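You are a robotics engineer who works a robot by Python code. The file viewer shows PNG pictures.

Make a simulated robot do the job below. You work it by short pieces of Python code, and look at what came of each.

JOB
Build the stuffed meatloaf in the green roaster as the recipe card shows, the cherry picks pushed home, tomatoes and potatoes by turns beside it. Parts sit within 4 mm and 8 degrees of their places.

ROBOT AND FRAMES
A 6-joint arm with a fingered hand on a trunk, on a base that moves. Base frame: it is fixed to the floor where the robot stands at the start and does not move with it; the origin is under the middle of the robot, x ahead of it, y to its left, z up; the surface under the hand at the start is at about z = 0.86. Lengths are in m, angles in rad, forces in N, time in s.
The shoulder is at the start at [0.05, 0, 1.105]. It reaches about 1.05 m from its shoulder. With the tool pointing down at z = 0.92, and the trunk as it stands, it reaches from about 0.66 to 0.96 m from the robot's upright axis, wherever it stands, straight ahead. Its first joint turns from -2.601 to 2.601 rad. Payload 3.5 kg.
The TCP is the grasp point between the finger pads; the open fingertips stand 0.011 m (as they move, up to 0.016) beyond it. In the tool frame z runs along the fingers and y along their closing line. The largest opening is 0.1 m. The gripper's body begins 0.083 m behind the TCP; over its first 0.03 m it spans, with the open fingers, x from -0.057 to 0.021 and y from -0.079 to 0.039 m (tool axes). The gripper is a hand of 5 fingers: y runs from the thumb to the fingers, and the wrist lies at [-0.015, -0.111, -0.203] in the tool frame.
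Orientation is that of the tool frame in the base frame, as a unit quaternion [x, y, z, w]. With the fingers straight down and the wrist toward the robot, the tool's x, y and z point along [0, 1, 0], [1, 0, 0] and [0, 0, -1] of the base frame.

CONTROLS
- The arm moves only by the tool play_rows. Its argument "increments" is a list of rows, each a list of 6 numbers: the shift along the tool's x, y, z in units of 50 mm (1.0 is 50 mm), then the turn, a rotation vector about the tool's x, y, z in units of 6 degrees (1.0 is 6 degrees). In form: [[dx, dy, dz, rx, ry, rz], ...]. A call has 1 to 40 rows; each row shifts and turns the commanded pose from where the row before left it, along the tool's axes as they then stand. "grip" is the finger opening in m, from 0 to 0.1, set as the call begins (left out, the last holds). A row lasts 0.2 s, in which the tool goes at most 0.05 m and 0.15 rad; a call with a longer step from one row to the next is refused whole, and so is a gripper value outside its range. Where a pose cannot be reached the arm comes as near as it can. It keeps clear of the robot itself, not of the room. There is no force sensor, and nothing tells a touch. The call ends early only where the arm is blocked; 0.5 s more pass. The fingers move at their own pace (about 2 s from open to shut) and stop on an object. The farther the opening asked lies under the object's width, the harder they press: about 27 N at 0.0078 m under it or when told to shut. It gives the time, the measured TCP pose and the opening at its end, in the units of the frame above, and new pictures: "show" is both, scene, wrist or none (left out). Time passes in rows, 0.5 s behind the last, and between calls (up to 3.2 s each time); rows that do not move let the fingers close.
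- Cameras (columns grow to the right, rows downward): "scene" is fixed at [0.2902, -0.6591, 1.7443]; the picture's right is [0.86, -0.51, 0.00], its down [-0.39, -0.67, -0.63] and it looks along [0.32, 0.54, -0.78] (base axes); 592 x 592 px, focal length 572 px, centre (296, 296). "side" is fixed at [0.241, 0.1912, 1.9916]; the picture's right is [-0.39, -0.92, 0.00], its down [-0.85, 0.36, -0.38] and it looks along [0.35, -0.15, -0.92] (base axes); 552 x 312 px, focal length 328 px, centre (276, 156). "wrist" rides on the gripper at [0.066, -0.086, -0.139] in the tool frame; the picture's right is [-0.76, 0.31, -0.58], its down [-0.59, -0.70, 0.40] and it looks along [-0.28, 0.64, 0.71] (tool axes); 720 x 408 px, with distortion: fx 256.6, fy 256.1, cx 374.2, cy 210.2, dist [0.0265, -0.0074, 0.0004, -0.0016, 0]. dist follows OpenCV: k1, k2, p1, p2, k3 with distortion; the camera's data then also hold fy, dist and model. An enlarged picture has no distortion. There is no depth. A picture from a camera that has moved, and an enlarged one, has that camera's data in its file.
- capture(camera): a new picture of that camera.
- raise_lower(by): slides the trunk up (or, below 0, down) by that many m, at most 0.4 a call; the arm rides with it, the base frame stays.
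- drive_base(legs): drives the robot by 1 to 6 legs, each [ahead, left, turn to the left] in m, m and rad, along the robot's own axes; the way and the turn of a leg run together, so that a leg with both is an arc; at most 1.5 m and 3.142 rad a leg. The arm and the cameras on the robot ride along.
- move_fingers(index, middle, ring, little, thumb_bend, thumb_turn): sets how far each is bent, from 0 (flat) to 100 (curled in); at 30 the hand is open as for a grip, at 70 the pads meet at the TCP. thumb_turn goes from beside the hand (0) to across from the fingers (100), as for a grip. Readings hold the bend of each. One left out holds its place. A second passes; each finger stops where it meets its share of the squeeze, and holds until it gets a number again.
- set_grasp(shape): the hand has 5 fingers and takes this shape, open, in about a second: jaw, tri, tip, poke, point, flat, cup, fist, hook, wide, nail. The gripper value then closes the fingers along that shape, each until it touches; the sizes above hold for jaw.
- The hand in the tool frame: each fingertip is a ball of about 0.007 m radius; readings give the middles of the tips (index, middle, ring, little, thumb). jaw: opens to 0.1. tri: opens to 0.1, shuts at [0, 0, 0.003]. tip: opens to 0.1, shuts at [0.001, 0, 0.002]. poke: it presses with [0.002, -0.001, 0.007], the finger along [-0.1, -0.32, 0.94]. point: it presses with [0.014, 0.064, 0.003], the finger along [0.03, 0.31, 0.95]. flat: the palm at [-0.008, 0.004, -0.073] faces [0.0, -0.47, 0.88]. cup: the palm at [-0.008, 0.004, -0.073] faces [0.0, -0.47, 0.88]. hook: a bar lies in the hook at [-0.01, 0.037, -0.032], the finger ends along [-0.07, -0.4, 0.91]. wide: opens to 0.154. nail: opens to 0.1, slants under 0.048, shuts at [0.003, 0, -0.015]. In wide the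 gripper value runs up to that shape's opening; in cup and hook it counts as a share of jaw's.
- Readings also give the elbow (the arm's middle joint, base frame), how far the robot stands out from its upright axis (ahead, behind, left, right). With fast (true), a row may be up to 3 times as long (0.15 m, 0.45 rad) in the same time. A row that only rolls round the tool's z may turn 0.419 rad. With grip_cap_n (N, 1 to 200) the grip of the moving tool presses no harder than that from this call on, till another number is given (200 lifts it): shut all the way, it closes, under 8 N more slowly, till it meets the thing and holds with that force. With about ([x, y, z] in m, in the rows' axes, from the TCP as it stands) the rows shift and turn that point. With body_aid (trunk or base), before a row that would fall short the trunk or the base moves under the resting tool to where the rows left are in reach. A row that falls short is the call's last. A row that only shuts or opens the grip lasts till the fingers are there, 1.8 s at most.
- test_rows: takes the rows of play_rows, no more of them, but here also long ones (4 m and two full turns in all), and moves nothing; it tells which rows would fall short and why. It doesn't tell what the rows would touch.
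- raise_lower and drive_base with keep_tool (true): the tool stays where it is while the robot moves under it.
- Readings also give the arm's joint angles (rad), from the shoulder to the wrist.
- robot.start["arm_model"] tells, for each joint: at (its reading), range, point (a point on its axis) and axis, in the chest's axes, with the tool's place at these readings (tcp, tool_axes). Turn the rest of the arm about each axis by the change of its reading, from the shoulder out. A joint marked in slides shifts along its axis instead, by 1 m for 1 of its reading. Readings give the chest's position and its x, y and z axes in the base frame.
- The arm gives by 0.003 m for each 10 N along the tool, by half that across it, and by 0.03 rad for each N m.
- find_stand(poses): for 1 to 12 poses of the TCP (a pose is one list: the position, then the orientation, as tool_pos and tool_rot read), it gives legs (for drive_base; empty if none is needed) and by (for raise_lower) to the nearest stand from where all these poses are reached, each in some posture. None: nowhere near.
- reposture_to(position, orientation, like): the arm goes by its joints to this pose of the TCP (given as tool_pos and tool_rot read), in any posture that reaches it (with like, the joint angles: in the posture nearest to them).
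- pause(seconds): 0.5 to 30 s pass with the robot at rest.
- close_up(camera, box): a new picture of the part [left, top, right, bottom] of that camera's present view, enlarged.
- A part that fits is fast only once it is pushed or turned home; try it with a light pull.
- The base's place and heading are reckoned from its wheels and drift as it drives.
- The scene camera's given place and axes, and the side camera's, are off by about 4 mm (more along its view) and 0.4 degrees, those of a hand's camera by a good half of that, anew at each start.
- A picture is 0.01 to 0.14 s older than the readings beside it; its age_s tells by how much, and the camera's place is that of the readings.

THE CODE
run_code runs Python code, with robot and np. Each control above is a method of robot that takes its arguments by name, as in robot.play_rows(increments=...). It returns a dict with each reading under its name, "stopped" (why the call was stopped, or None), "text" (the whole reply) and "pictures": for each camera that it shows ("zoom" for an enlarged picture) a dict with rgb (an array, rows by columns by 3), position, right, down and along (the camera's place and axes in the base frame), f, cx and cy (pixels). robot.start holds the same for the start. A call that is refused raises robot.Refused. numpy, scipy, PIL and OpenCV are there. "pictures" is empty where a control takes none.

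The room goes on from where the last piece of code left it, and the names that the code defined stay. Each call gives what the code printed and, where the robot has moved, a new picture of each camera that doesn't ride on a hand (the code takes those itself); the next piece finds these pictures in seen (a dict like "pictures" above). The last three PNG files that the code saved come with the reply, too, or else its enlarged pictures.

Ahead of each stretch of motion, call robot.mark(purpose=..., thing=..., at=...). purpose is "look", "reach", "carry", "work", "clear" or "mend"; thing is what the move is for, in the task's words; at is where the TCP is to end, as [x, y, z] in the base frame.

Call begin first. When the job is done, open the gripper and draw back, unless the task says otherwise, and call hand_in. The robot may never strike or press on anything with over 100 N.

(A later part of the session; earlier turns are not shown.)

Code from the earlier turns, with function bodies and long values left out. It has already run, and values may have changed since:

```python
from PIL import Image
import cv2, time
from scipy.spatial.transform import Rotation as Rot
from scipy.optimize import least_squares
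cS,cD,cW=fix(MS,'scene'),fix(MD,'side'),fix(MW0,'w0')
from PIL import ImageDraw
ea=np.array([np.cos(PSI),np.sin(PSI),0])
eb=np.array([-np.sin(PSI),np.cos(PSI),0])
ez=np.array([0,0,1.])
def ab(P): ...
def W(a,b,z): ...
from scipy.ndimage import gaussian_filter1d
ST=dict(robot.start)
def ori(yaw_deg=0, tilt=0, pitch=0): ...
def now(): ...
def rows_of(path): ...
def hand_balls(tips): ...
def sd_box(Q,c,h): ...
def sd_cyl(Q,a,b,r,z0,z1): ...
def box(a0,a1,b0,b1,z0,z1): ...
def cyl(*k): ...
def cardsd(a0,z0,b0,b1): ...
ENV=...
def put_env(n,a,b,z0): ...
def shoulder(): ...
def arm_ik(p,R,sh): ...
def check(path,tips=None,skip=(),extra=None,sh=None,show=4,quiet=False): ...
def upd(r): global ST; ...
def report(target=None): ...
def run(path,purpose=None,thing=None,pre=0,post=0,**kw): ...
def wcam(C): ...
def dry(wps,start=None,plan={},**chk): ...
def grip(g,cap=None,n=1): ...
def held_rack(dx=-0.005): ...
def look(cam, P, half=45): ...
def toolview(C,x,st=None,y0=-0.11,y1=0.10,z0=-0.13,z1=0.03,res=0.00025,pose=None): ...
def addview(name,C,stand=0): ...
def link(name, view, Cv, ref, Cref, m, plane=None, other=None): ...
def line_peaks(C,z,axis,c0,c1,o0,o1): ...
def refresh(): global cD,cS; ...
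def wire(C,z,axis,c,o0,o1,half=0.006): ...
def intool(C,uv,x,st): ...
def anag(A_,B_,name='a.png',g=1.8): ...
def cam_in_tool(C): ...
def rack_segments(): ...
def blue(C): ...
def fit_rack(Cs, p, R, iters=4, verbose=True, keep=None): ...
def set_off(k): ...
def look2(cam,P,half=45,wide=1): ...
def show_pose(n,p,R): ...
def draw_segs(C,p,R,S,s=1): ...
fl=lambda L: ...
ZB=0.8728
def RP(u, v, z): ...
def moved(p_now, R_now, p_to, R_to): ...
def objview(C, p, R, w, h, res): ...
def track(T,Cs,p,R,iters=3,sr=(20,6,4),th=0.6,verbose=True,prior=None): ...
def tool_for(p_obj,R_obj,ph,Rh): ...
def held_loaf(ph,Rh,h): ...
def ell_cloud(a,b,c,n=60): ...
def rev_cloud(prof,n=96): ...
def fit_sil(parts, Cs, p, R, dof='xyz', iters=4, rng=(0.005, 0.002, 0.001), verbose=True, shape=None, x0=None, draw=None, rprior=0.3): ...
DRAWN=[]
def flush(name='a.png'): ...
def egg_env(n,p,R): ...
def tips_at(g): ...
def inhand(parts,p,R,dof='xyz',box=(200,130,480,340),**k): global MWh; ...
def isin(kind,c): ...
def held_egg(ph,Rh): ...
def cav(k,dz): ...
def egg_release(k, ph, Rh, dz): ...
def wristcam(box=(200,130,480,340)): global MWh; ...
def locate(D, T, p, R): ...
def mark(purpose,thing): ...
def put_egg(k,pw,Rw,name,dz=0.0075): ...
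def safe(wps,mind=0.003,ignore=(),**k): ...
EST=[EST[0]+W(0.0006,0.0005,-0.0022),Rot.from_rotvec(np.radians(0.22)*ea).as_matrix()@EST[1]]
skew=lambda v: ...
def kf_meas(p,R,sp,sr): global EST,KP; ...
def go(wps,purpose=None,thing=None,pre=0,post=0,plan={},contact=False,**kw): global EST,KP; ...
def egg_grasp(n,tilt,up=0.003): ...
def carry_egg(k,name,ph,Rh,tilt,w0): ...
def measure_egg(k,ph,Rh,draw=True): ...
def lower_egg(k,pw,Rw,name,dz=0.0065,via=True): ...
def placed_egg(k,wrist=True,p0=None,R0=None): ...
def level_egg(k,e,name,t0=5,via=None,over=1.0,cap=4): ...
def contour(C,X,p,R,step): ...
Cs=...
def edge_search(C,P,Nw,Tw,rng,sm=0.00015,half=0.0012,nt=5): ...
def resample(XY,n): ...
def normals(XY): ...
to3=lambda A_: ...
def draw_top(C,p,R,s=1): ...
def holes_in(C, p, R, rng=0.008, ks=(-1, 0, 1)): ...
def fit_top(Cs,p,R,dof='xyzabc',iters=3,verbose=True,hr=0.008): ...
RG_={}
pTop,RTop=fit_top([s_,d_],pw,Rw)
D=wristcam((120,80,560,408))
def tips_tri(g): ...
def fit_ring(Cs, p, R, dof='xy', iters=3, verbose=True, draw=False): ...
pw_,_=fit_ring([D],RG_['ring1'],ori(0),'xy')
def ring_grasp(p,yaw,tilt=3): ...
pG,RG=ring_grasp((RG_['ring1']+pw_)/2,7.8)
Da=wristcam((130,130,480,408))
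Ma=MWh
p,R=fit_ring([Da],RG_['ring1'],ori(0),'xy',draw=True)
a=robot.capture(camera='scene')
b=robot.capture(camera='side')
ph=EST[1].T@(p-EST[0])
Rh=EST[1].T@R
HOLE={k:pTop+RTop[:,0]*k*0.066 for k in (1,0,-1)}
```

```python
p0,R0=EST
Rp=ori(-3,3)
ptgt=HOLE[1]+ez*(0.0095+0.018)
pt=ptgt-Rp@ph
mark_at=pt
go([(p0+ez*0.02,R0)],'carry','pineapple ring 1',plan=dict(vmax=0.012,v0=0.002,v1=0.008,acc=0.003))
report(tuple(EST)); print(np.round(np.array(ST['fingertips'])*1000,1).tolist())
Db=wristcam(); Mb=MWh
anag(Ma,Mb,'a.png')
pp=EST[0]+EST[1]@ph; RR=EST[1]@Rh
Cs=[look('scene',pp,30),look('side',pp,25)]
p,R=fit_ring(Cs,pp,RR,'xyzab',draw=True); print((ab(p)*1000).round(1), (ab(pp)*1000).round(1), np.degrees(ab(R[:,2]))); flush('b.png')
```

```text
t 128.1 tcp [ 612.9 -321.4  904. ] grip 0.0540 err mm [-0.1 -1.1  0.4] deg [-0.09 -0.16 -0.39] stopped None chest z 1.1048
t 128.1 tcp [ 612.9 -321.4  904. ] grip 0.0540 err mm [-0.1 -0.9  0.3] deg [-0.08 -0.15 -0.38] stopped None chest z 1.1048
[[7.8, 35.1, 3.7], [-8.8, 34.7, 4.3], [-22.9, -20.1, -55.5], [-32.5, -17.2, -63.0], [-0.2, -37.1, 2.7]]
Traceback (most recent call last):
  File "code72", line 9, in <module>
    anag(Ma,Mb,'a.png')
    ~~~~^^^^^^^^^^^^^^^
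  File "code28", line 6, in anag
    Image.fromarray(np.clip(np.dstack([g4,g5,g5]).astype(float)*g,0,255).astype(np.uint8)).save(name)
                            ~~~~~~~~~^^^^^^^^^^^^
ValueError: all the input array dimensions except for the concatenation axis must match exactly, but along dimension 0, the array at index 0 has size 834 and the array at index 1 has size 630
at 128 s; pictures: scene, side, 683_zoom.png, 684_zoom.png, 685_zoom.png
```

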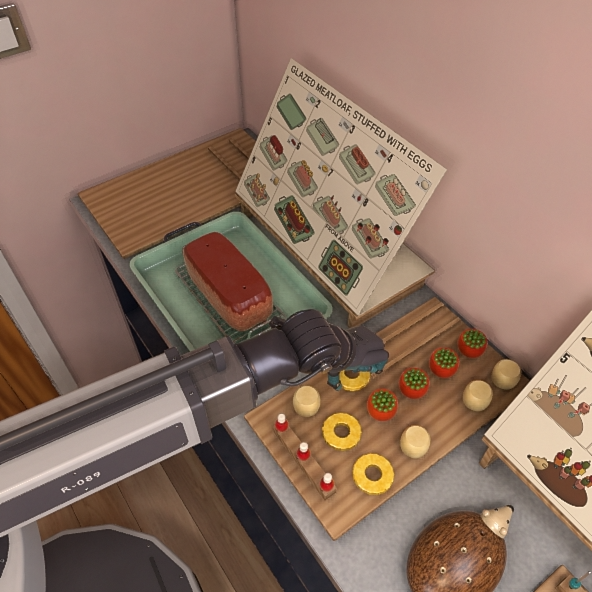

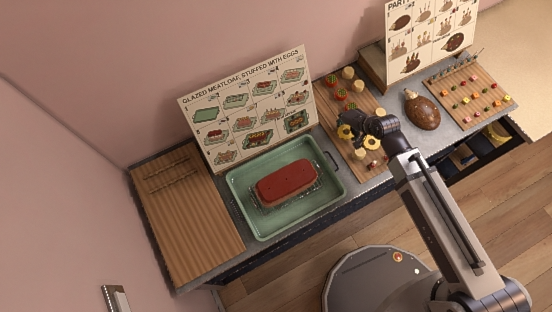

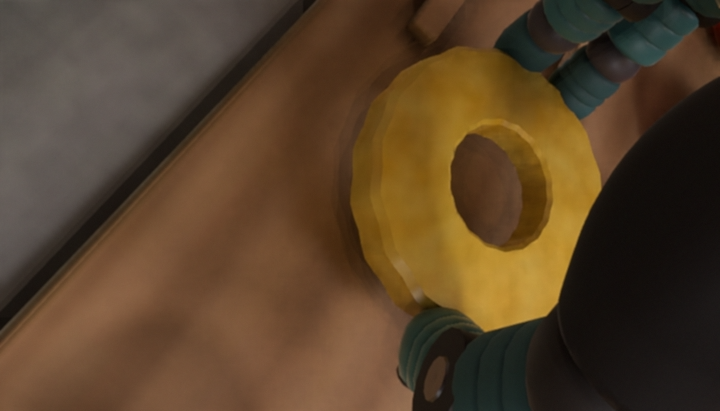

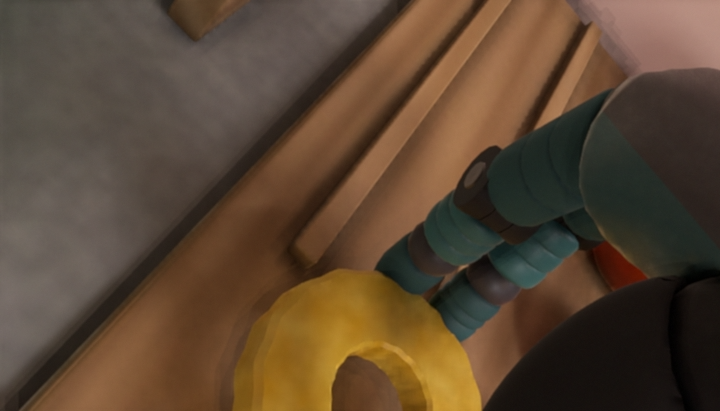

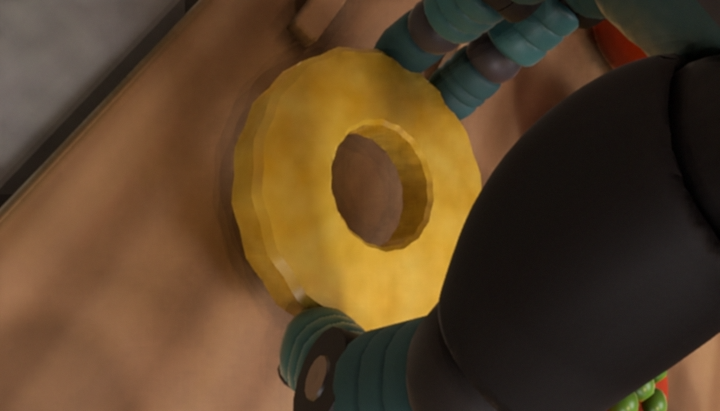

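```python
pp=EST[0]+EST[1]@ph; RR=EST[1]@Rh
Cs=[look('scene',pp,30),look('side',pp,25),Db]
p,R=fit_ring(Cs,pp,RR,'xyzab',draw=True); print((ab(p)*1000).round(1), (ab(pp)*1000).round(1), np.degrees(ab(R[:,2])))
p2,R2=fit_ring([Db],pp,RR,'xy'); print((ab(p2)*1000).round(1))
flush('b.png')
```

```text
n [46, 56, 56] med 0.17 [ 610.8 -319.5  902.1] [ 610.8 -319.6  902.3] [ -0.65122154   5.69658723 -57.00816744]
n [61] med 0.17 [ 611.  -319.6  902.3]
at 128 s; pictures: b.png
```

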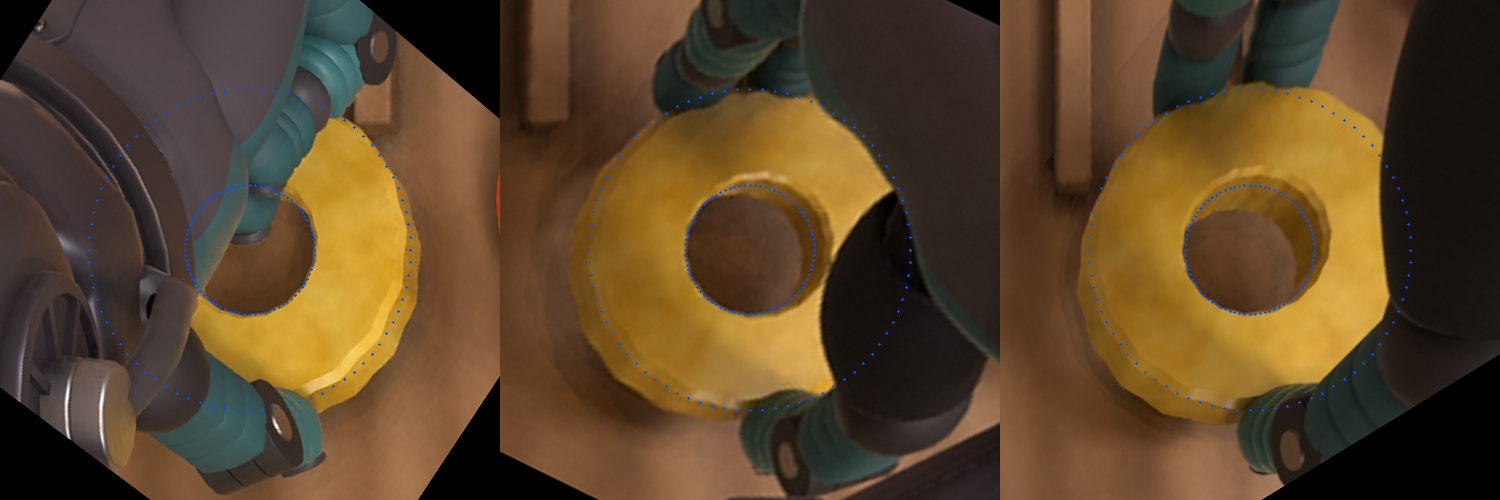

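```python
print({k:(v if k!='rgb' else v.shape) for k,v in Ma.items()}); print({k:(v if k!='rgb' else v.shape) for k,v in Mb.items()})
def anag(A_,B_,name='a.png',g=1.8):
    M=np.array([[1,0,B_['cx']-A_['cx']],[0,1,B_['cy']-A_['cy']]],float); h,w=B_['rgb'].shape[:2]
    g4=cv2.warpAffine(cv2.cvtColor(A_['rgb'],cv2.COLOR_RGB2GRAY),M,(w,h)); g5=cv2.cvtColor(B_['rgb'],cv2.COLOR_RGB2GRAY)
    Image.fromarray(np.clip(np.dstack([g4,g5,g5]).astype(float)*g,0,255).astype(np.uint8)).save(name)
anag(Ma,Mb,'a.png')
```

```text
{'position': array([ 0.5376, -0.2121,  1.0196]), 'right': array([ 0.4616, -0.6372,  0.6172]), 'down': array([-0.5528, -0.7507, -0.3618]), 'along': array([ 0.6938, -0.1742, -0.6987]), 'f': 769.8000000000001, 'cx': 732.5999999999999, 'cy': 240.59999999999997, 'rgb': (834, 1050, 3)}
{'position': array([ 0.5368, -0.2125,  1.0381]), 'right': array([ 0.4568, -0.6403,  0.6175]), 'down': array([-0.5518, -0.7486, -0.3679]), 'along': array([ 0.6978, -0.1726, -0.6952]), 'f': 769.8000000000001, 'cx': 522.5999999999999, 'cy': 240.59999999999997, 'rgb': (630, 840, 3)}
at 128 s; pictures: a.png
```

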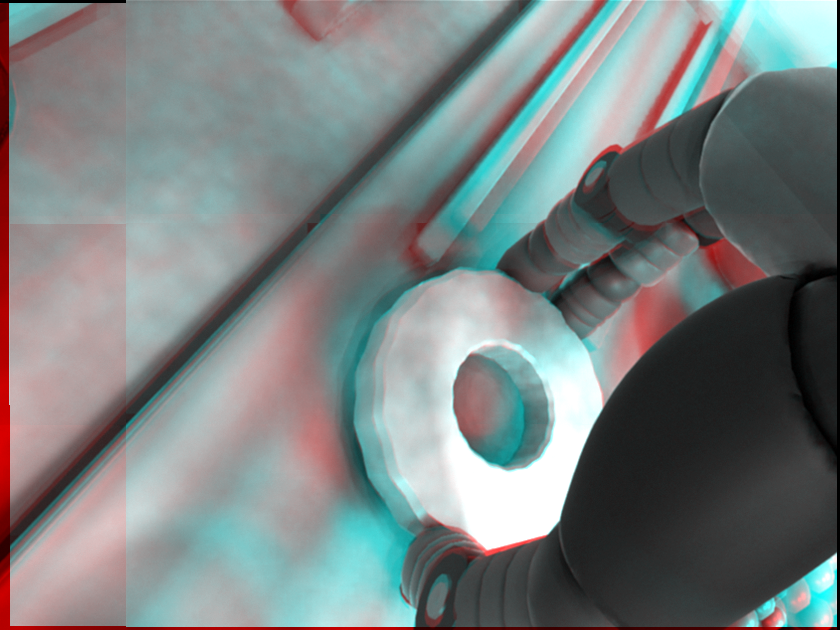

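```python
p0,R0=EST
Rp=ori(-3,3)
pt=HOLE[1]+ez*(0.0095+0.014)-Rp@ph
th=np.linspace(0,2*np.pi,12,endpoint=False)
def held_ring(ph,Rh): return np.c_[ph+np.c_[0.027*np.cos(th),0.027*np.sin(th),0*th+0.005]@Rh.T,np.full(12,0.005)]
q0=ab(p0); qt=ab(pt)
wps=[(W(q0[0]-0.012,q0[1]+0.015,1.005),R0,0.06),(W(qt[0],qt[1]-0.02,1.0),Rp,0.04),(pt,Rp)]
pl=dict(v0=0.008,vmax=0.04)
safe(wps,0.008,plan=pl,extra=held_ring(ph,Rh),show=6)
go(wps,'carry','pineapple ring 1',plan=pl); report(tuple(EST))
Db=wristcam(); Mb=MWh; anag(Ma,Mb,'a.png')
pp=EST[0]+EST[1]@ph; RR=EST[1]@Rh
Cs=[look('scene',pp,40),look('side',pp,25)]
p,R=fit_ring(Cs,pp,RR,'xyz',draw=True); print((ab(p)*1000).round(1), (ab(pp)*1000).round(1))
p2,R2=fit_ring([Db],pp,RR,'xy',draw=True); print((ab(p2)*1000).round(1))
flush('b.png')
```

```text
rows 14 reach 0.505..0.553 j5 1.24 | top-held 13.5@14; railR-middle 15.1@0; railL-index 17.1@0; tom1-held 18.2@0; boardR-held 19.5@0; pot1-thumb 24.1@0
t 131.8 tcp [540.8  39.9 980.4] grip 0.0542 err mm [-0.5  0.9 -0.3] deg [ 0.16 -0.04  0.02] stopped None chest z 1.1049
t 131.8 tcp [540.8  39.9 980.4] grip 0.0542 err mm [-0.3  0.6 -0.2] deg [ 0.16 -0.03  0.02] stopped None chest z 1.1049
n [51, 16] med 0.14 [539.5  39.2 978.7] [539.2  40.6 979.2]
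n [60] med 0.12 [539.7  40.5 979.2]
at 132 s; pictures: scene, side, a.png, b.png
```

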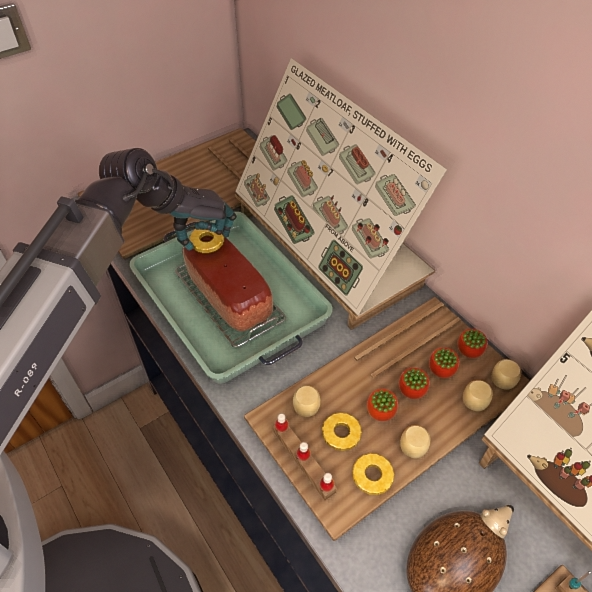

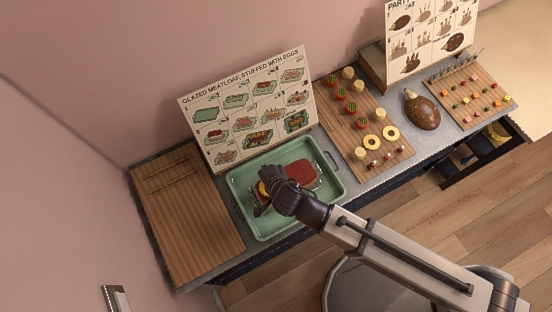

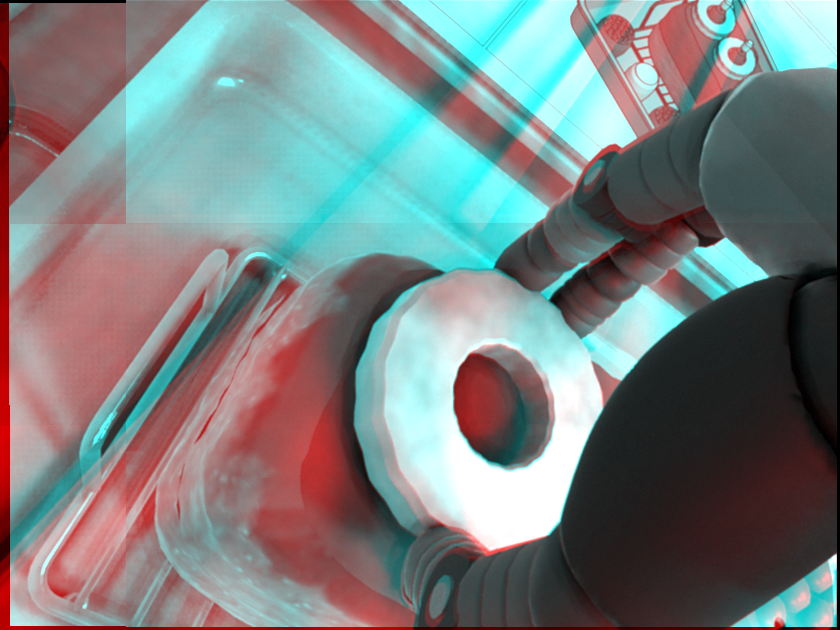

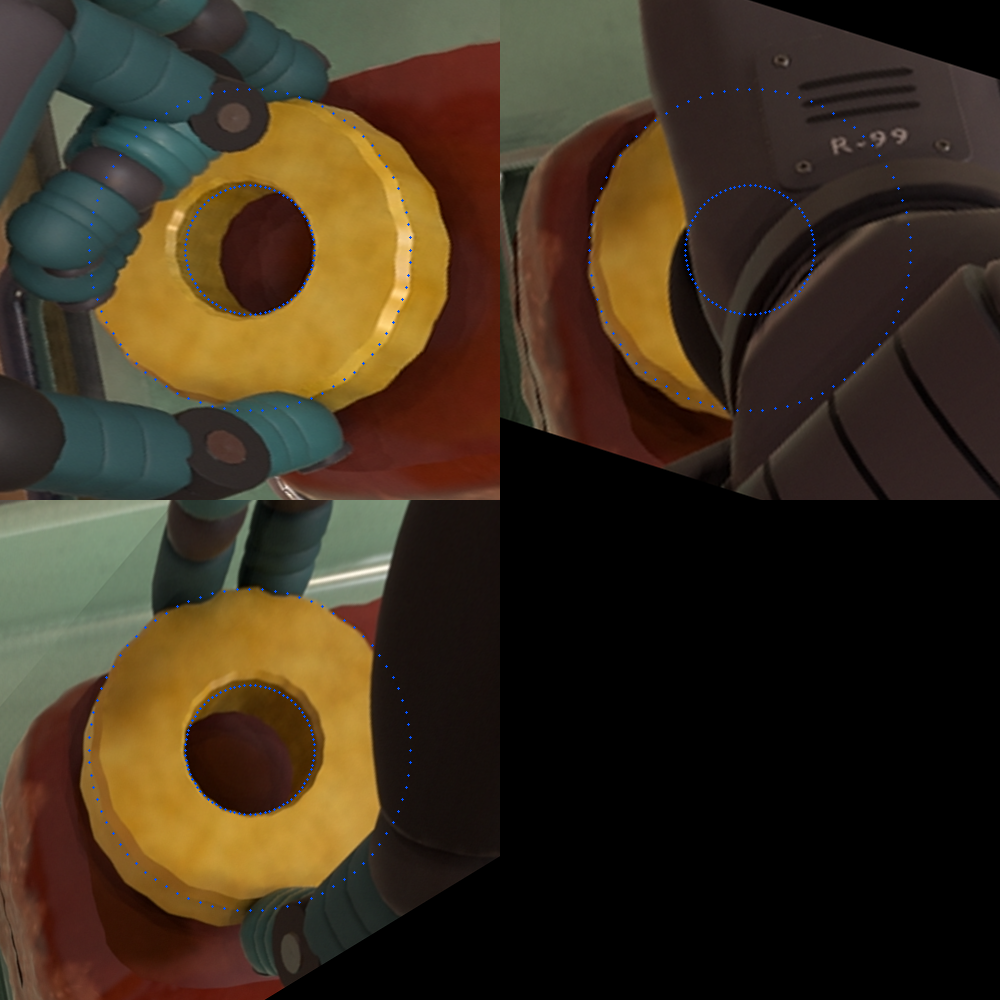

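```python
pn=W(0.5395,0.0395,0.9788); ptg=HOLE[1]+ez*0.0096+eb*0.0002
pt=EST[0]+(ptg-pn)
go([(pt,EST[1])],'carry','pineapple ring 1',plan=dict(vmax=0.008,v0=0.004,v1=0.001,dec=0.003),contact=True); report(tuple(EST))
Cs=[look('scene',ptg,40),look('side',ptg,25)]
p,R=fit_ring(Cs,ptg,RTop,'xyz',draw=True); print((ab(p)*1000).round(1), (ab(ptg)*1000).round(1))
flush('b.png')
```

```text
t 132.9 tcp [539.6  39.8 967.6] grip 0.0542 err mm [-1.4 -0.5  0.4] deg [ 0.16 -0.04 -0.14] stopped None chest z 1.1049
t 132.9 tcp [539.6  39.8 967.6] grip 0.0542 err mm [-1.4 -0.5  0.4] deg [ 0.16 -0.04 -0.14] stopped None chest z 1.1049
n [50, 16] med 0.11 [539.2  40.2 966. ] [539.4  40.5 965.4]
at 133 s; pictures: scene, side, b.png
```

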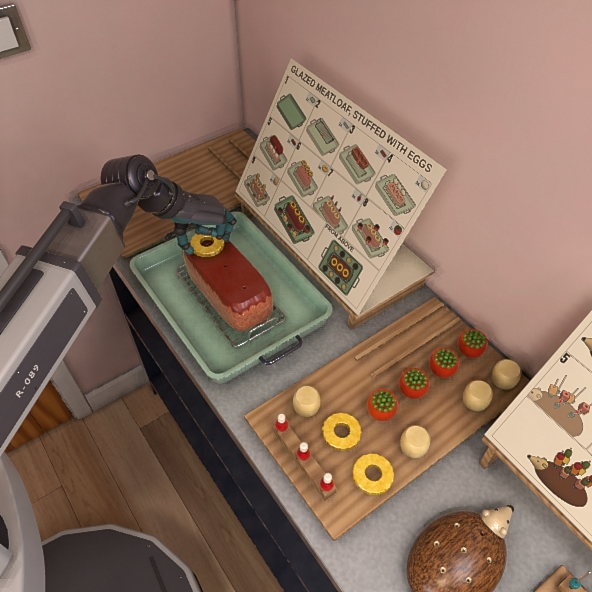

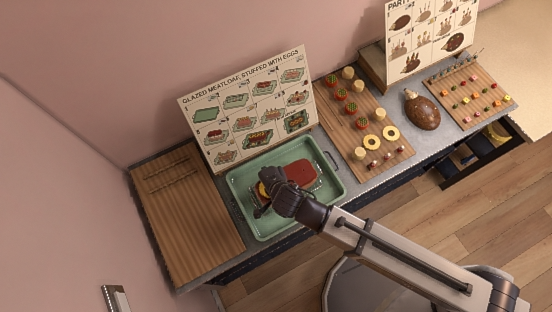

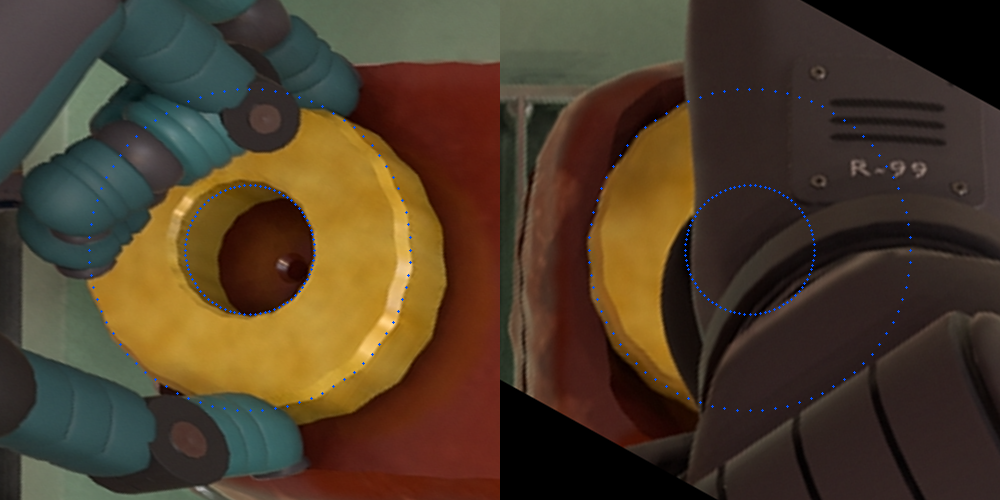

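```python
mark('clear','pineapple ring 1'); grip(0.074)
Cs=[look('scene',ptg,40),look('side',ptg,25)]
p,R=fit_ring(Cs,ptg,RTop,'xyz'); print((ab(p)*1000).round(1))
PL={'ring1':p}
a_,b_,_=ab(p); put_env('ring1',a_,b_,0.9558)
# ring 2: measure again
for n in ('ring2','ring3'):
    Cs=[look('scene',RG_[n],30),look('side',RG_[n],20)]
    p,R=fit_ring(Cs,RG_[n],RTop,'xyz'); print(n,(ab(p)*1000).round(1),(ab(RG_[n])*1000).round(1))
for yaw in (10,20,30,40):
    pg,Rg=ring_grasp(RG_['ring2'],yaw)
    p0,R0=EST
    wps=[(p0+ez*0.035,R0,0.03),(pg+ez*0.12+eb*0.03,Rg,0.06),(pg+ez*0.02,Rg),(pg,Rg)]
    print(yaw,end=' '); dry(wps,tips=tips_tri(0.074),show=7,skip=('top','ring1','boardR'))
```

```text
t 134.6 tcp [541.1  39.3 967.5] grip 0.0748 err mm [ 0.  -0.9  0.3] deg [ 0.16 -0.04 -0.14] stopped None chest z 1.1049
  tips [[8.2, 44.1, 2.7], [-9.0, 44.3, 4.3], [-23.1, -17.4, -42.9], [-32.7, -15.7, -49.9], [0.1, -43.8, 3.0]] [40.0, 40.0, 95.0, 97.0, 40.0, 99.0]
n [52, 15] med 0.14 [540.2  40.2 965.7]
n [83, 84] med 0.14 ring2 [ 536.1 -388.4  882. ] [ 536.  -388.5  882.3]
n [84, 83] med 0.15 ring3 [ 531.4 -473.4  882.1] [ 531.3 -473.5  882.3]
10 rows 15 reach 0.460..0.554 j5 1.25 | tom1-middle -6.0@15; ring2-thumb 4.0@15; counter-thumb 12.2@15; pick2-thumb 12.5@14; holder-thumb 16.1@15; ring3-ring 38.6@15; bottom-thumb 42.1@0
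20 rows 15 reach 0.463..0.554 j5 1.25 | tom1-middle -1.9@15; ring2-thumb 3.9@15; counter-thumb 12.2@15; pick2-thumb 15.6@15; holder-thumb 17.9@15; pick3-thumb 37.8@15; ring3-ring 37.9@15
30 rows 15 reach 0.467..0.554 j5 1.26 | ring2-thumb 3.9@15; tom1-middle 5.3@15; counter-thumb 12.2@15; pick2-thumb 20.8@15; holder-thumb 21.0@15; ring3-thumb 31.7@15; pick3-thumb 34.2@15
40 rows 15 reach 0.471..0.554 j5 1.34 | ring2-thumb 3.8@15; tom1-ring 7.4@15; counter-thumb 12.2@15; ring3-thumb 24.0@15; holder-thumb 25.2@15; pick2-thumb 27.4@15; pot1-index 28.6@13
at 135 s; pictures: scene, side, 706_zoom.png, 707_zoom.png, 708_zoom.png
```

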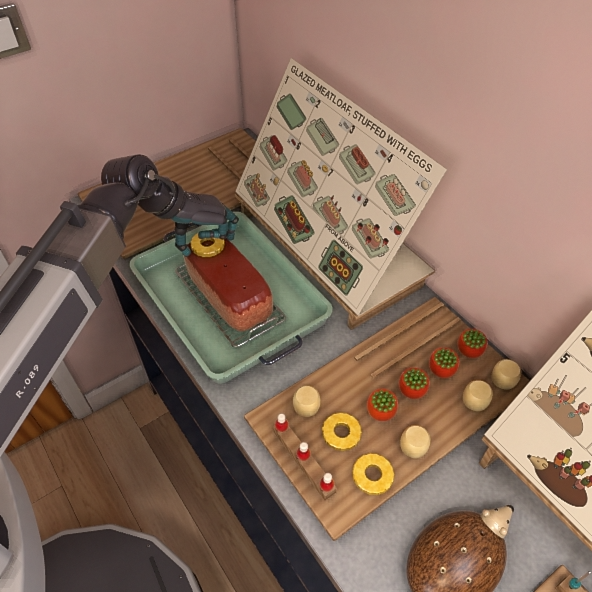

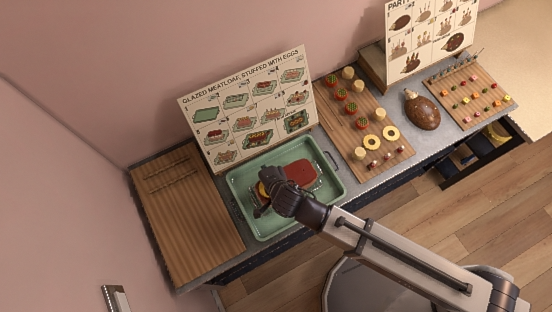

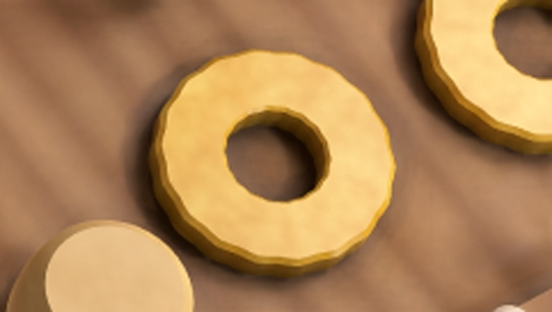

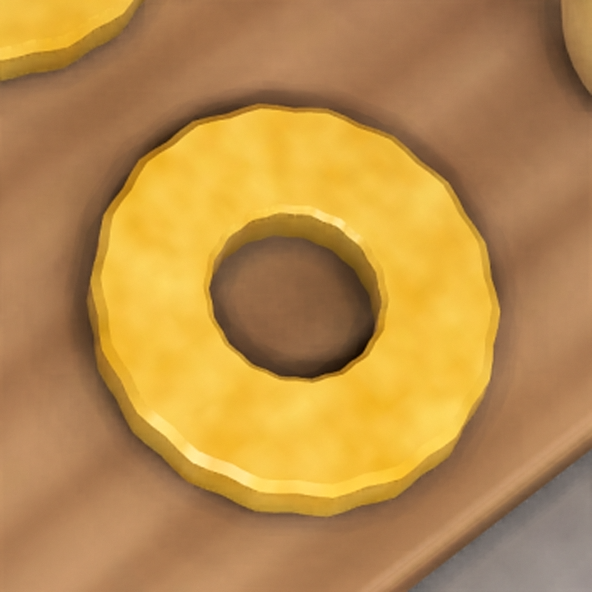

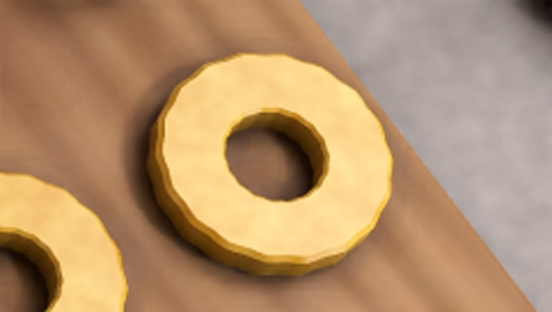

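```python
sh=shoulder()
for yaw in (20,30,35,40,50):
    pg,Rg=ring_grasp(RG_['ring2'],yaw); print(yaw,np.round(arm_ik(pg,Rg,sh),3),np.round(arm_ik(pg+ez*0.03,Rg,sh),3),np.round(arm_ik(pg+ez*0.1,Rg,sh),3))
for yaw in (10,20,30):
    pg,Rg=ring_grasp(RG_['ring3'],yaw); print(yaw,np.round(arm_ik(pg,Rg,sh),3),np.round(arm_ik(pg+ez*0.03,Rg,sh),3))
for k in (0,-1):
  for yaw in (-30,-20,-10,0,10,20):
    Rp=ori(yaw,3); print(k,yaw,np.round(arm_ik(HOLE[k]+ez*0.011,Rp,sh),3),np.round(arm_ik(HOLE[k]+ez*0.04,Rp,sh),3))
```

```text
20 [0.482 1.024] [0.482 1.081] [0.489 1.214]
30 [0.497 1.115] [0.496 1.168] [0.503 1.292]
35 [0.505 1.165] [0.504 1.216] [0.511 1.335]
40 [0.513 1.217] [0.513 1.266] [0.519 1.381]
50 [0.531 1.323] [0.531 1.369] [0.537 1.477]
10 [0.499 1.009] [0.499 1.064]
20 [0.513 1.097] [0.512 1.148]
30 [0.529 1.196] [0.529 1.244]
0 -30 [0.554 1.429] [0.558 1.472]
0 -20 [0.538 1.328] [0.542 1.374]
0 -10 [0.525 1.235] [0.529 1.284]
0 0 [0.515 1.156] [0.519 1.208]
0 10 [0.508 1.096] [0.513 1.151]
0 20 [0.506 1.062] [0.51  1.118]
-1 -30 [0.522 1.376] [0.526 1.423]
-1 -20 [0.507 1.279] [0.512 1.329]
-1 -10 [0.496 1.193] [0.501 1.246]
-1 0 [0.488 1.124] [0.493 1.18 ]
-1 10 [0.484 1.079] [0.488 1.137]
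-1 20 [0.483 1.061] [0.488 1.12 ]
at 135 s; pictures: none, as the robot has not moved
```

```python
pg,Rg=ring_grasp(RG_['ring2'],35); p0,R0=EST
wps=[(p0+ez*0.04,R0,0.03),(W(0.585,-0.22,1.02),ori(20,3),0.12),(pg+ez*0.085,Rg,0.05),(pg+ez*0.016,Rg)]
safe(wps,0.003,ignore=('top','ring1'),tips=tips_tri(0.074),show=7)
dry([(pg,Rg)],start=(pg+ez*0.016,Rg),tips=tips_tri(0.074),show=7)
go(wps,'reach','pineapple ring 2'); report(tuple(EST))
Dw=wristcam()
p,R=fit_ring([Dw],RG_['ring2'],RTop,'xy',draw=True); print((ab(p)*1000).round(1),(ab(RG_['ring2'])*1000).round(1))
Cs=[look('scene',PL['ring1'],30),look('side',PL['ring1'],20)]
p1,R1=fit_ring(Cs,PL['ring1'],RTop,'xyz',draw=True); print('ring1',(ab(p1)*1000).round(1)); PL['ring1']=p1
flush('b.png')
```

```text
rows 15 reach 0.501..0.555 j5 1.27 | top-thumb 0.1@0; ring1-thumb 3.7@0; ring2-thumb 10.1@15; tom1-middle 10.9@15; boardR-thumb 15.4@15; pick2-thumb 25.3@15; holder-thumb 25.5@15
rows 2 reach 0.504..0.505 j5 1.19 | boardR-thumb -0.6@2; ring2-thumb 3.9@2; tom1-ring 7.3@2; counter-thumb 12.2@2; holder-thumb 22.9@2; pick2-thumb 24.0@2; ring3-thumb 27.8@2
t 138.6 tcp [ 536.1 -389.   898.8] grip 0.0746 err mm [-0.7 -0.2 -0.6] deg [-0.16 -0.08 -0.37] stopped None chest z 1.1046
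t 138.6 tcp [ 536.1 -389.   898.8] grip 0.0746 err mm [-0.4 -0.2 -0.4] deg [-0.17 -0.07 -0.36] stopped None chest z 1.1046
n [86] med 0.14 [ 536.3 -389.5  882.3] [ 536.  -388.5  882.3]
n [82, 84] med 0.19 ring1 [540.   40.2 965.7]
at 139 s; pictures: scene, side, b.png
```

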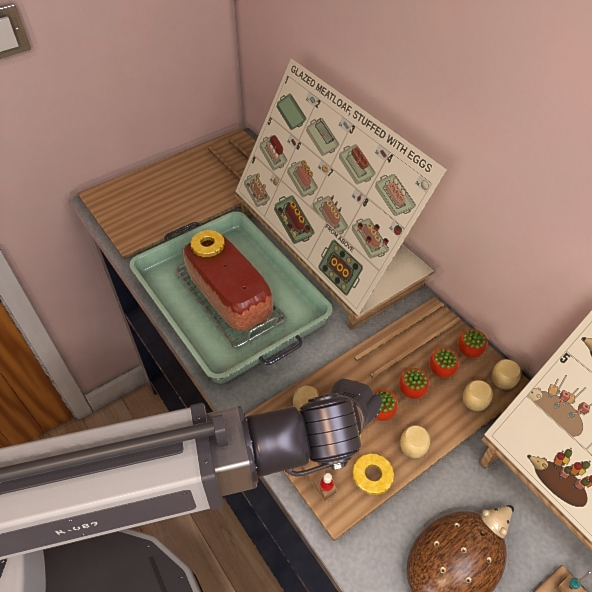

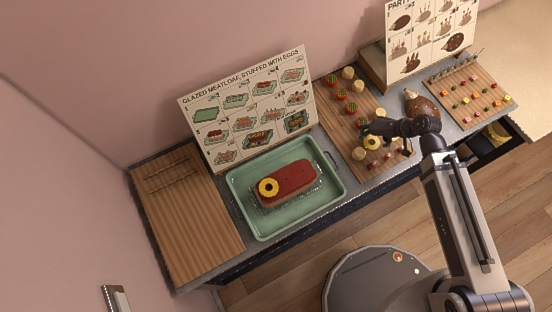

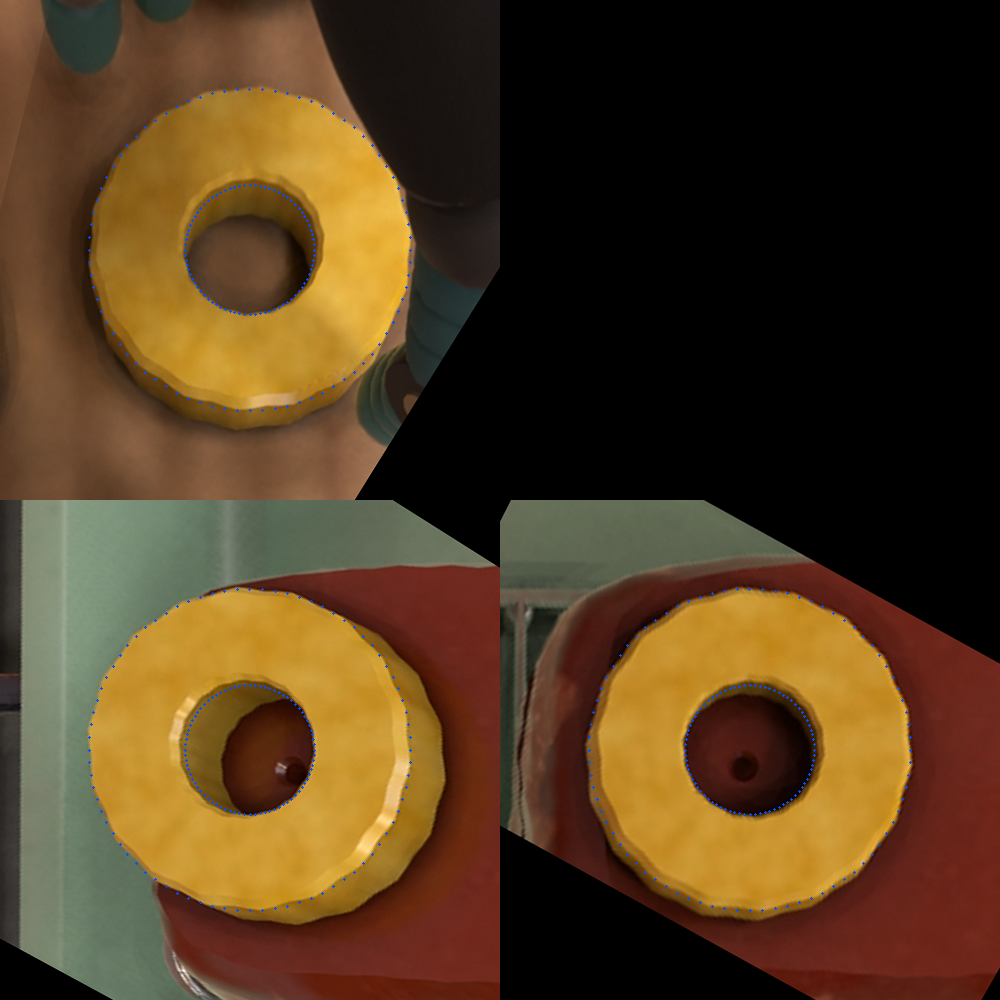

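```python
pg,Rg=ring_grasp(p,35)
go([(pg,Rg)],'reach','pineapple ring 2',plan=dict(vmax=0.01,v0=0.005,v1=0.0015,dec=0.003)); report(tuple(EST))
grip(0.052,12)
Da=wristcam(); Ma=MWh
p,R=fit_ring([Da],p,RTop,'xy'); ph=EST[1].T@(p-EST[0]); Rh=EST[1].T@R; print((ph*1000).round(1))
ENV.pop('ring2'); p0,R0=EST
go([(p0+ez*0.02,R0)],'carry','pineapple ring 2',plan=dict(vmax=0.012,v0=0.002,v1=0.008,acc=0.003))
Db=wristcam(); Mb=MWh; anag(Ma,Mb,'a.png'); report(tuple(EST))
```

```text
t 139.7 tcp [ 536.1 -389.6  884.5] grip 0.0745 err mm [-1.   0.2  1.1] deg [-0.16 -0.08 -0.37] stopped None chest z 1.1046
t 139.7 tcp [ 536.1 -389.6  884.5] grip 0.0745 err mm [-0.7  0.1  0.7] deg [-0.15 -0.08 -0.36] stopped None chest z 1.1046
t 140.8 tcp [ 535.9 -389.7  884.5] grip 0.0580 err mm [-0.9  0.   0.7] deg [-0.2   0.08 -0.21] stopped None chest z 1.1046
  tips [[8.6, 35.4, 4.3], [-9.3, 35.5, 4.4], [-23.9, -16.5, -42.9], [-32.8, -16.0, -51.9], [0.2, -38.2, 3.1]] [47.0, 48.0, 95.0, 98.0, 46.0, 100.0]
n [59] med 0.10 [ 0.3 -1.7  1.5]
t 141.9 tcp [ 536.5 -390.3  903.3] grip 0.0563 err mm [-0.3 -0.5 -0.5] deg [-0.15 -0.08 -0.36] stopped None chest z 1.1046
t 141.9 tcp [ 536.5 -390.3  903.3] grip 0.0563 err mm [-0.2 -0.4 -0.4] deg [-0.15 -0.08 -0.35] stopped None chest z 1.1046
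at 142 s; pictures: scene, side, a.png
```

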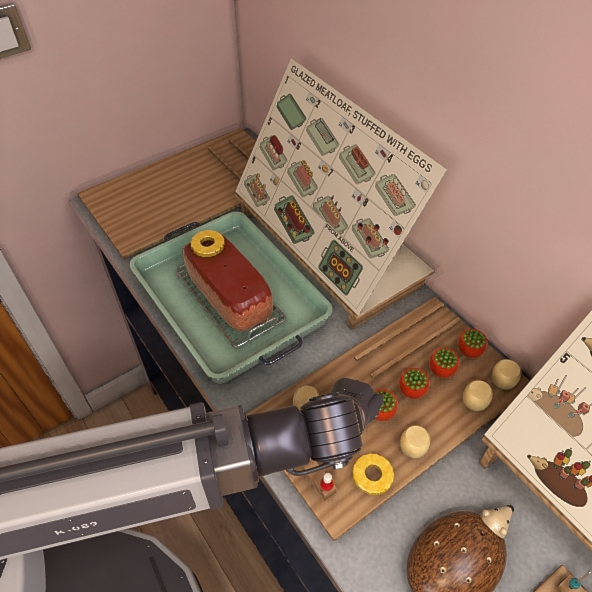

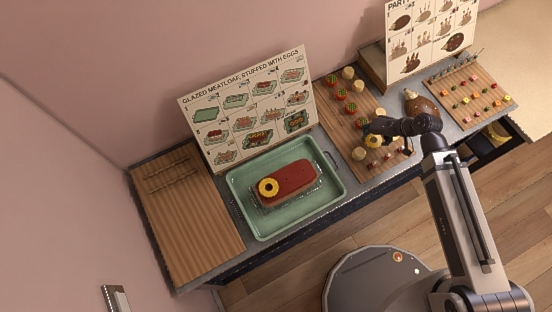

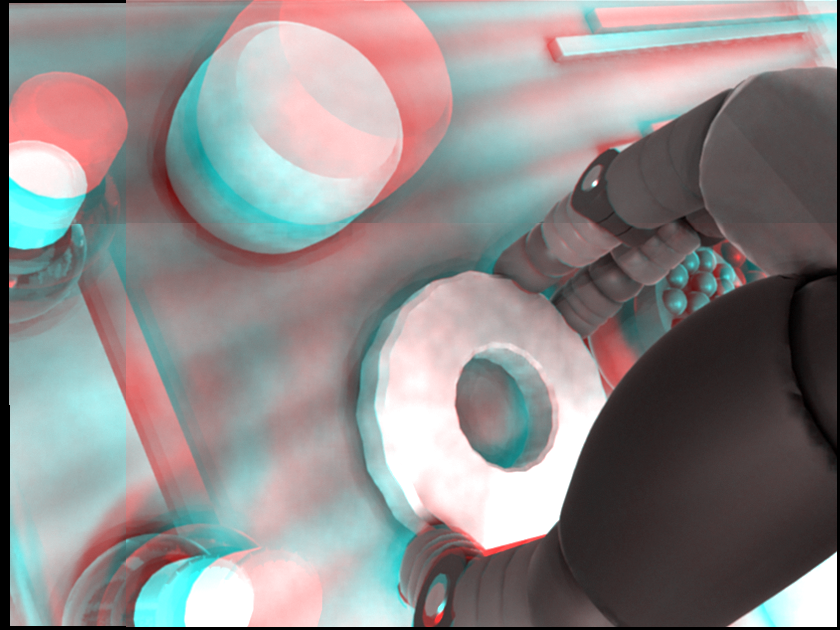

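```python
p0,R0=EST
Rp=ori(0,3)
pt=HOLE[0]+ez*(0.0097+0.016)-Rp@ph
q0=ab(p0); qt=ab(pt)
wps=[(W(q0[0]+0.005,q0[1]+0.005,0.995),R0,0.05),(W(0.585,-0.22,1.015),ori(15,3),0.12),(W(qt[0],qt[1]-0.012,1.003),Rp,0.03),(pt,Rp)]
pl=dict(v0=0.008,vmax=0.04)
safe(wps,0.004,plan=pl,extra=held_ring(ph,Rh),show=6)
go(wps,'carry','pineapple ring 2',plan=pl); report(tuple(EST))
Db=wristcam(); Mb=MWh; anag(Ma,Mb,'a.png')
pp=EST[0]+EST[1]@ph; RR=EST[1]@Rh
Cs=[look('scene',pp,40),look('side',pp,25)]
p,R=fit_ring(Cs,pp,RR,'xyz',draw=True); print((ab(p)*1000).round(1), (ab(pp)*1000).round(1))
p2,R2=fit_ring([Db],pp,RR,'xy',draw=True); print((ab(p2)*1000).round(1))
p3,R3=fit_ring([Db],PL['ring1'],RTop,'xy',draw=False); print('ring1 by wrist',(ab(p3)*1000).round(1))
flush('b.png')
```

```text
rows 14 reach 0.501..0.519 j5 1.32 | ring1-held 7.8@14; tom1-middle 12.5@0; top-index 15.5@14; boardR-index 19.1@0; ring3-held 23.2@0; pot1-held 23.5@1
t 145.2 tcp [541.5 -25.1 985.5] grip 0.0563 err mm [-0.2  0.8  2.5] deg [ 0.06 -0.35  0.19] stopped None chest z 1.1044
t 145.2 tcp [541.5 -25.1 985.5] grip 0.0563 err mm [-0.1  0.5  1.6] deg [ 0.04 -0.34  0.19] stopped None chest z 1.1044
n [54, 26] med 0.17 [541.3 -26.7 982.1] [539.9 -25.5 982.4]
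n [61] med 0.16 [539.6 -25.8 982.4]
n [89] med 0.13 ring1 by wrist [538.8  40.8 965.7]
at 145 s; pictures: scene, side, a.png, b.png
```

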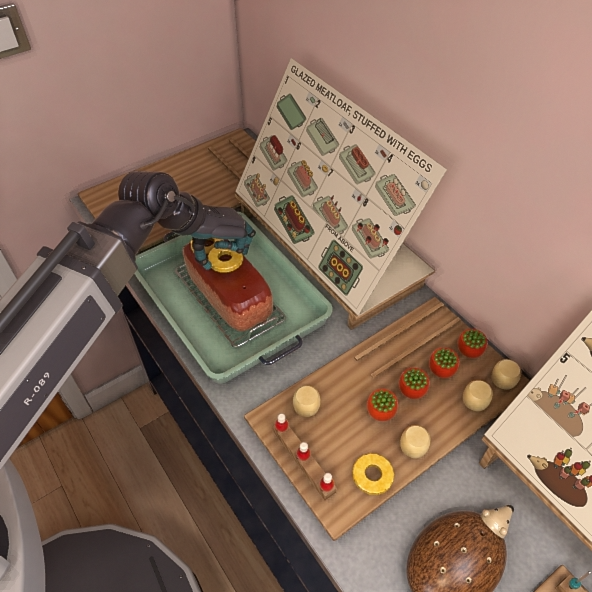

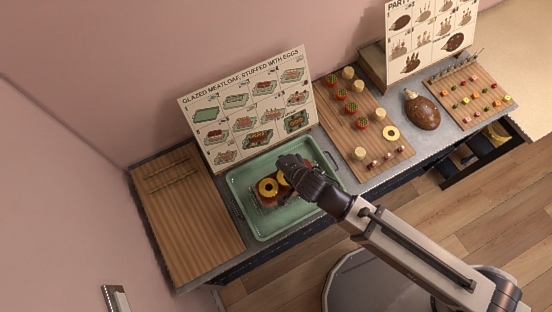

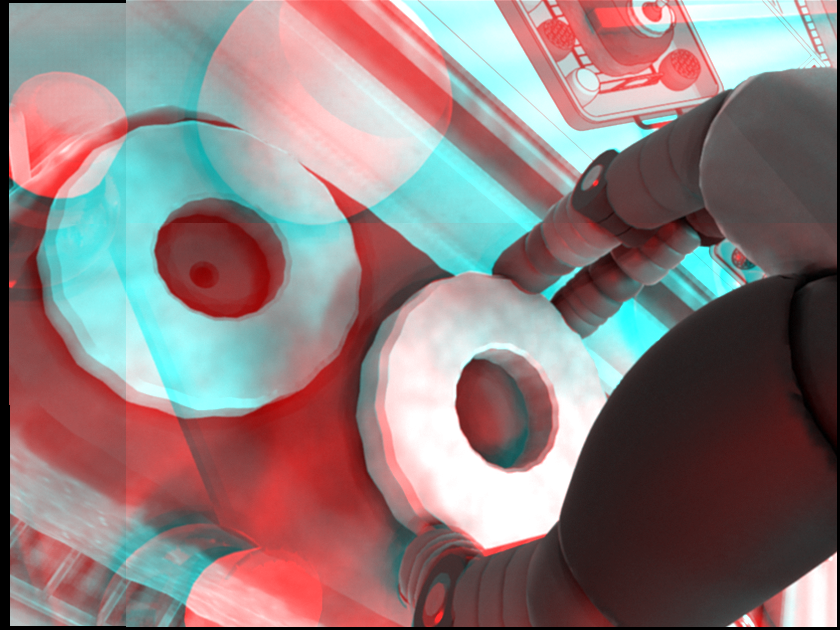

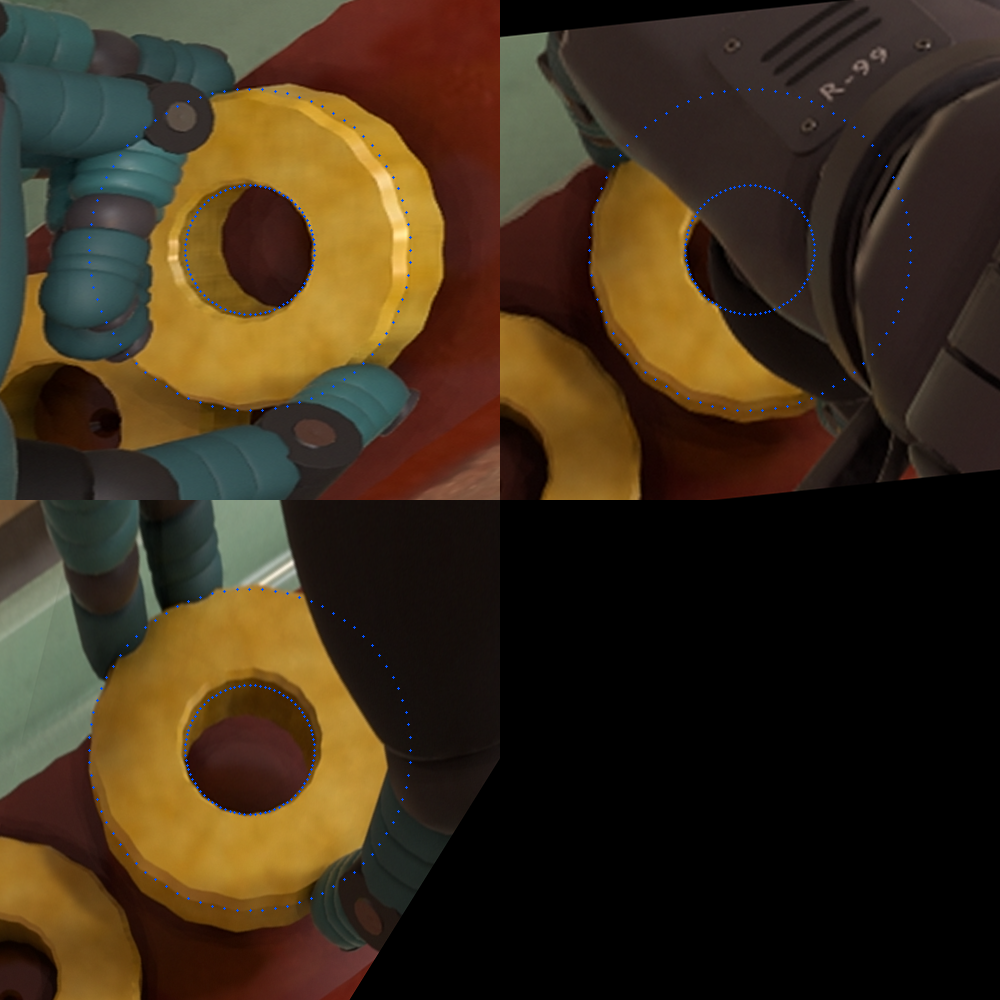

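```python
pn=W(0.5411,-0.0265,0.9821); ptg=HOLE[0]+ez*0.0097-eb*0.0002-ea*0.0005
pt=EST[0]+(ptg-pn)
go([(pt+ez*0.011,EST[1],0.003),(pt,EST[1])],'carry','pineapple ring 2',plan=dict(vmax=0.008,v0=0.004,v1=0.001,dec=0.003),contact=True); report(tuple(EST))
Cs=[look('scene',ptg,40),look('side',ptg,25)]
p,R=fit_ring(Cs,ptg,RTop,'xyz',draw=True); print((ab(p)*1000).round(1), (ab(ptg)*1000).round(1))
if np.linalg.norm(p-ptg)<0.0014:
    mark('clear','pineapple ring 2'); grip(0.074)
    Cs=[look('scene',ptg,40),look('side',ptg,25)]
    p,R=fit_ring(Cs,ptg,RTop,'xyz',draw=True); print((ab(p)*1000).round(1)); PL['ring2']=p
flush('b.png')
```

```text
t 146.3 tcp [540.  -24.5 967.4] grip 0.0563 err mm [0.1 0.6 0.1] deg [ 0.12 -0.26  0.1 ] stopped None chest z 1.1044
t 146.3 tcp [540.  -24.5 967.4] grip 0.0563 err mm [0.1 0.6 0.1] deg [ 0.12 -0.26  0.1 ] stopped None chest z 1.1044
n [54, 25] med 0.13 [539.5 -25.3 965.9] [539.5 -25.9 965.5]
t 148.6 tcp [541.3 -25.5 967.3] grip 0.0721 err mm [ 1.4 -0.5 -0. ] deg [ 0.12 -0.26  0.1 ] stopped None chest z 1.1044
  tips [[8.7, 43.6, 2.7], [-8.7, 44.6, 4.1], [-23.4, -16.1, -41.2], [-33.5, -16.1, -49.2], [0.3, -45.1, 3.1]] [41.0, 40.0, 94.0, 96.0, 40.0, 99.0]
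n [69, 27] med 0.11 [539.5 -25.5 965.6]
at 149 s; pictures: scene, side, b.png
```

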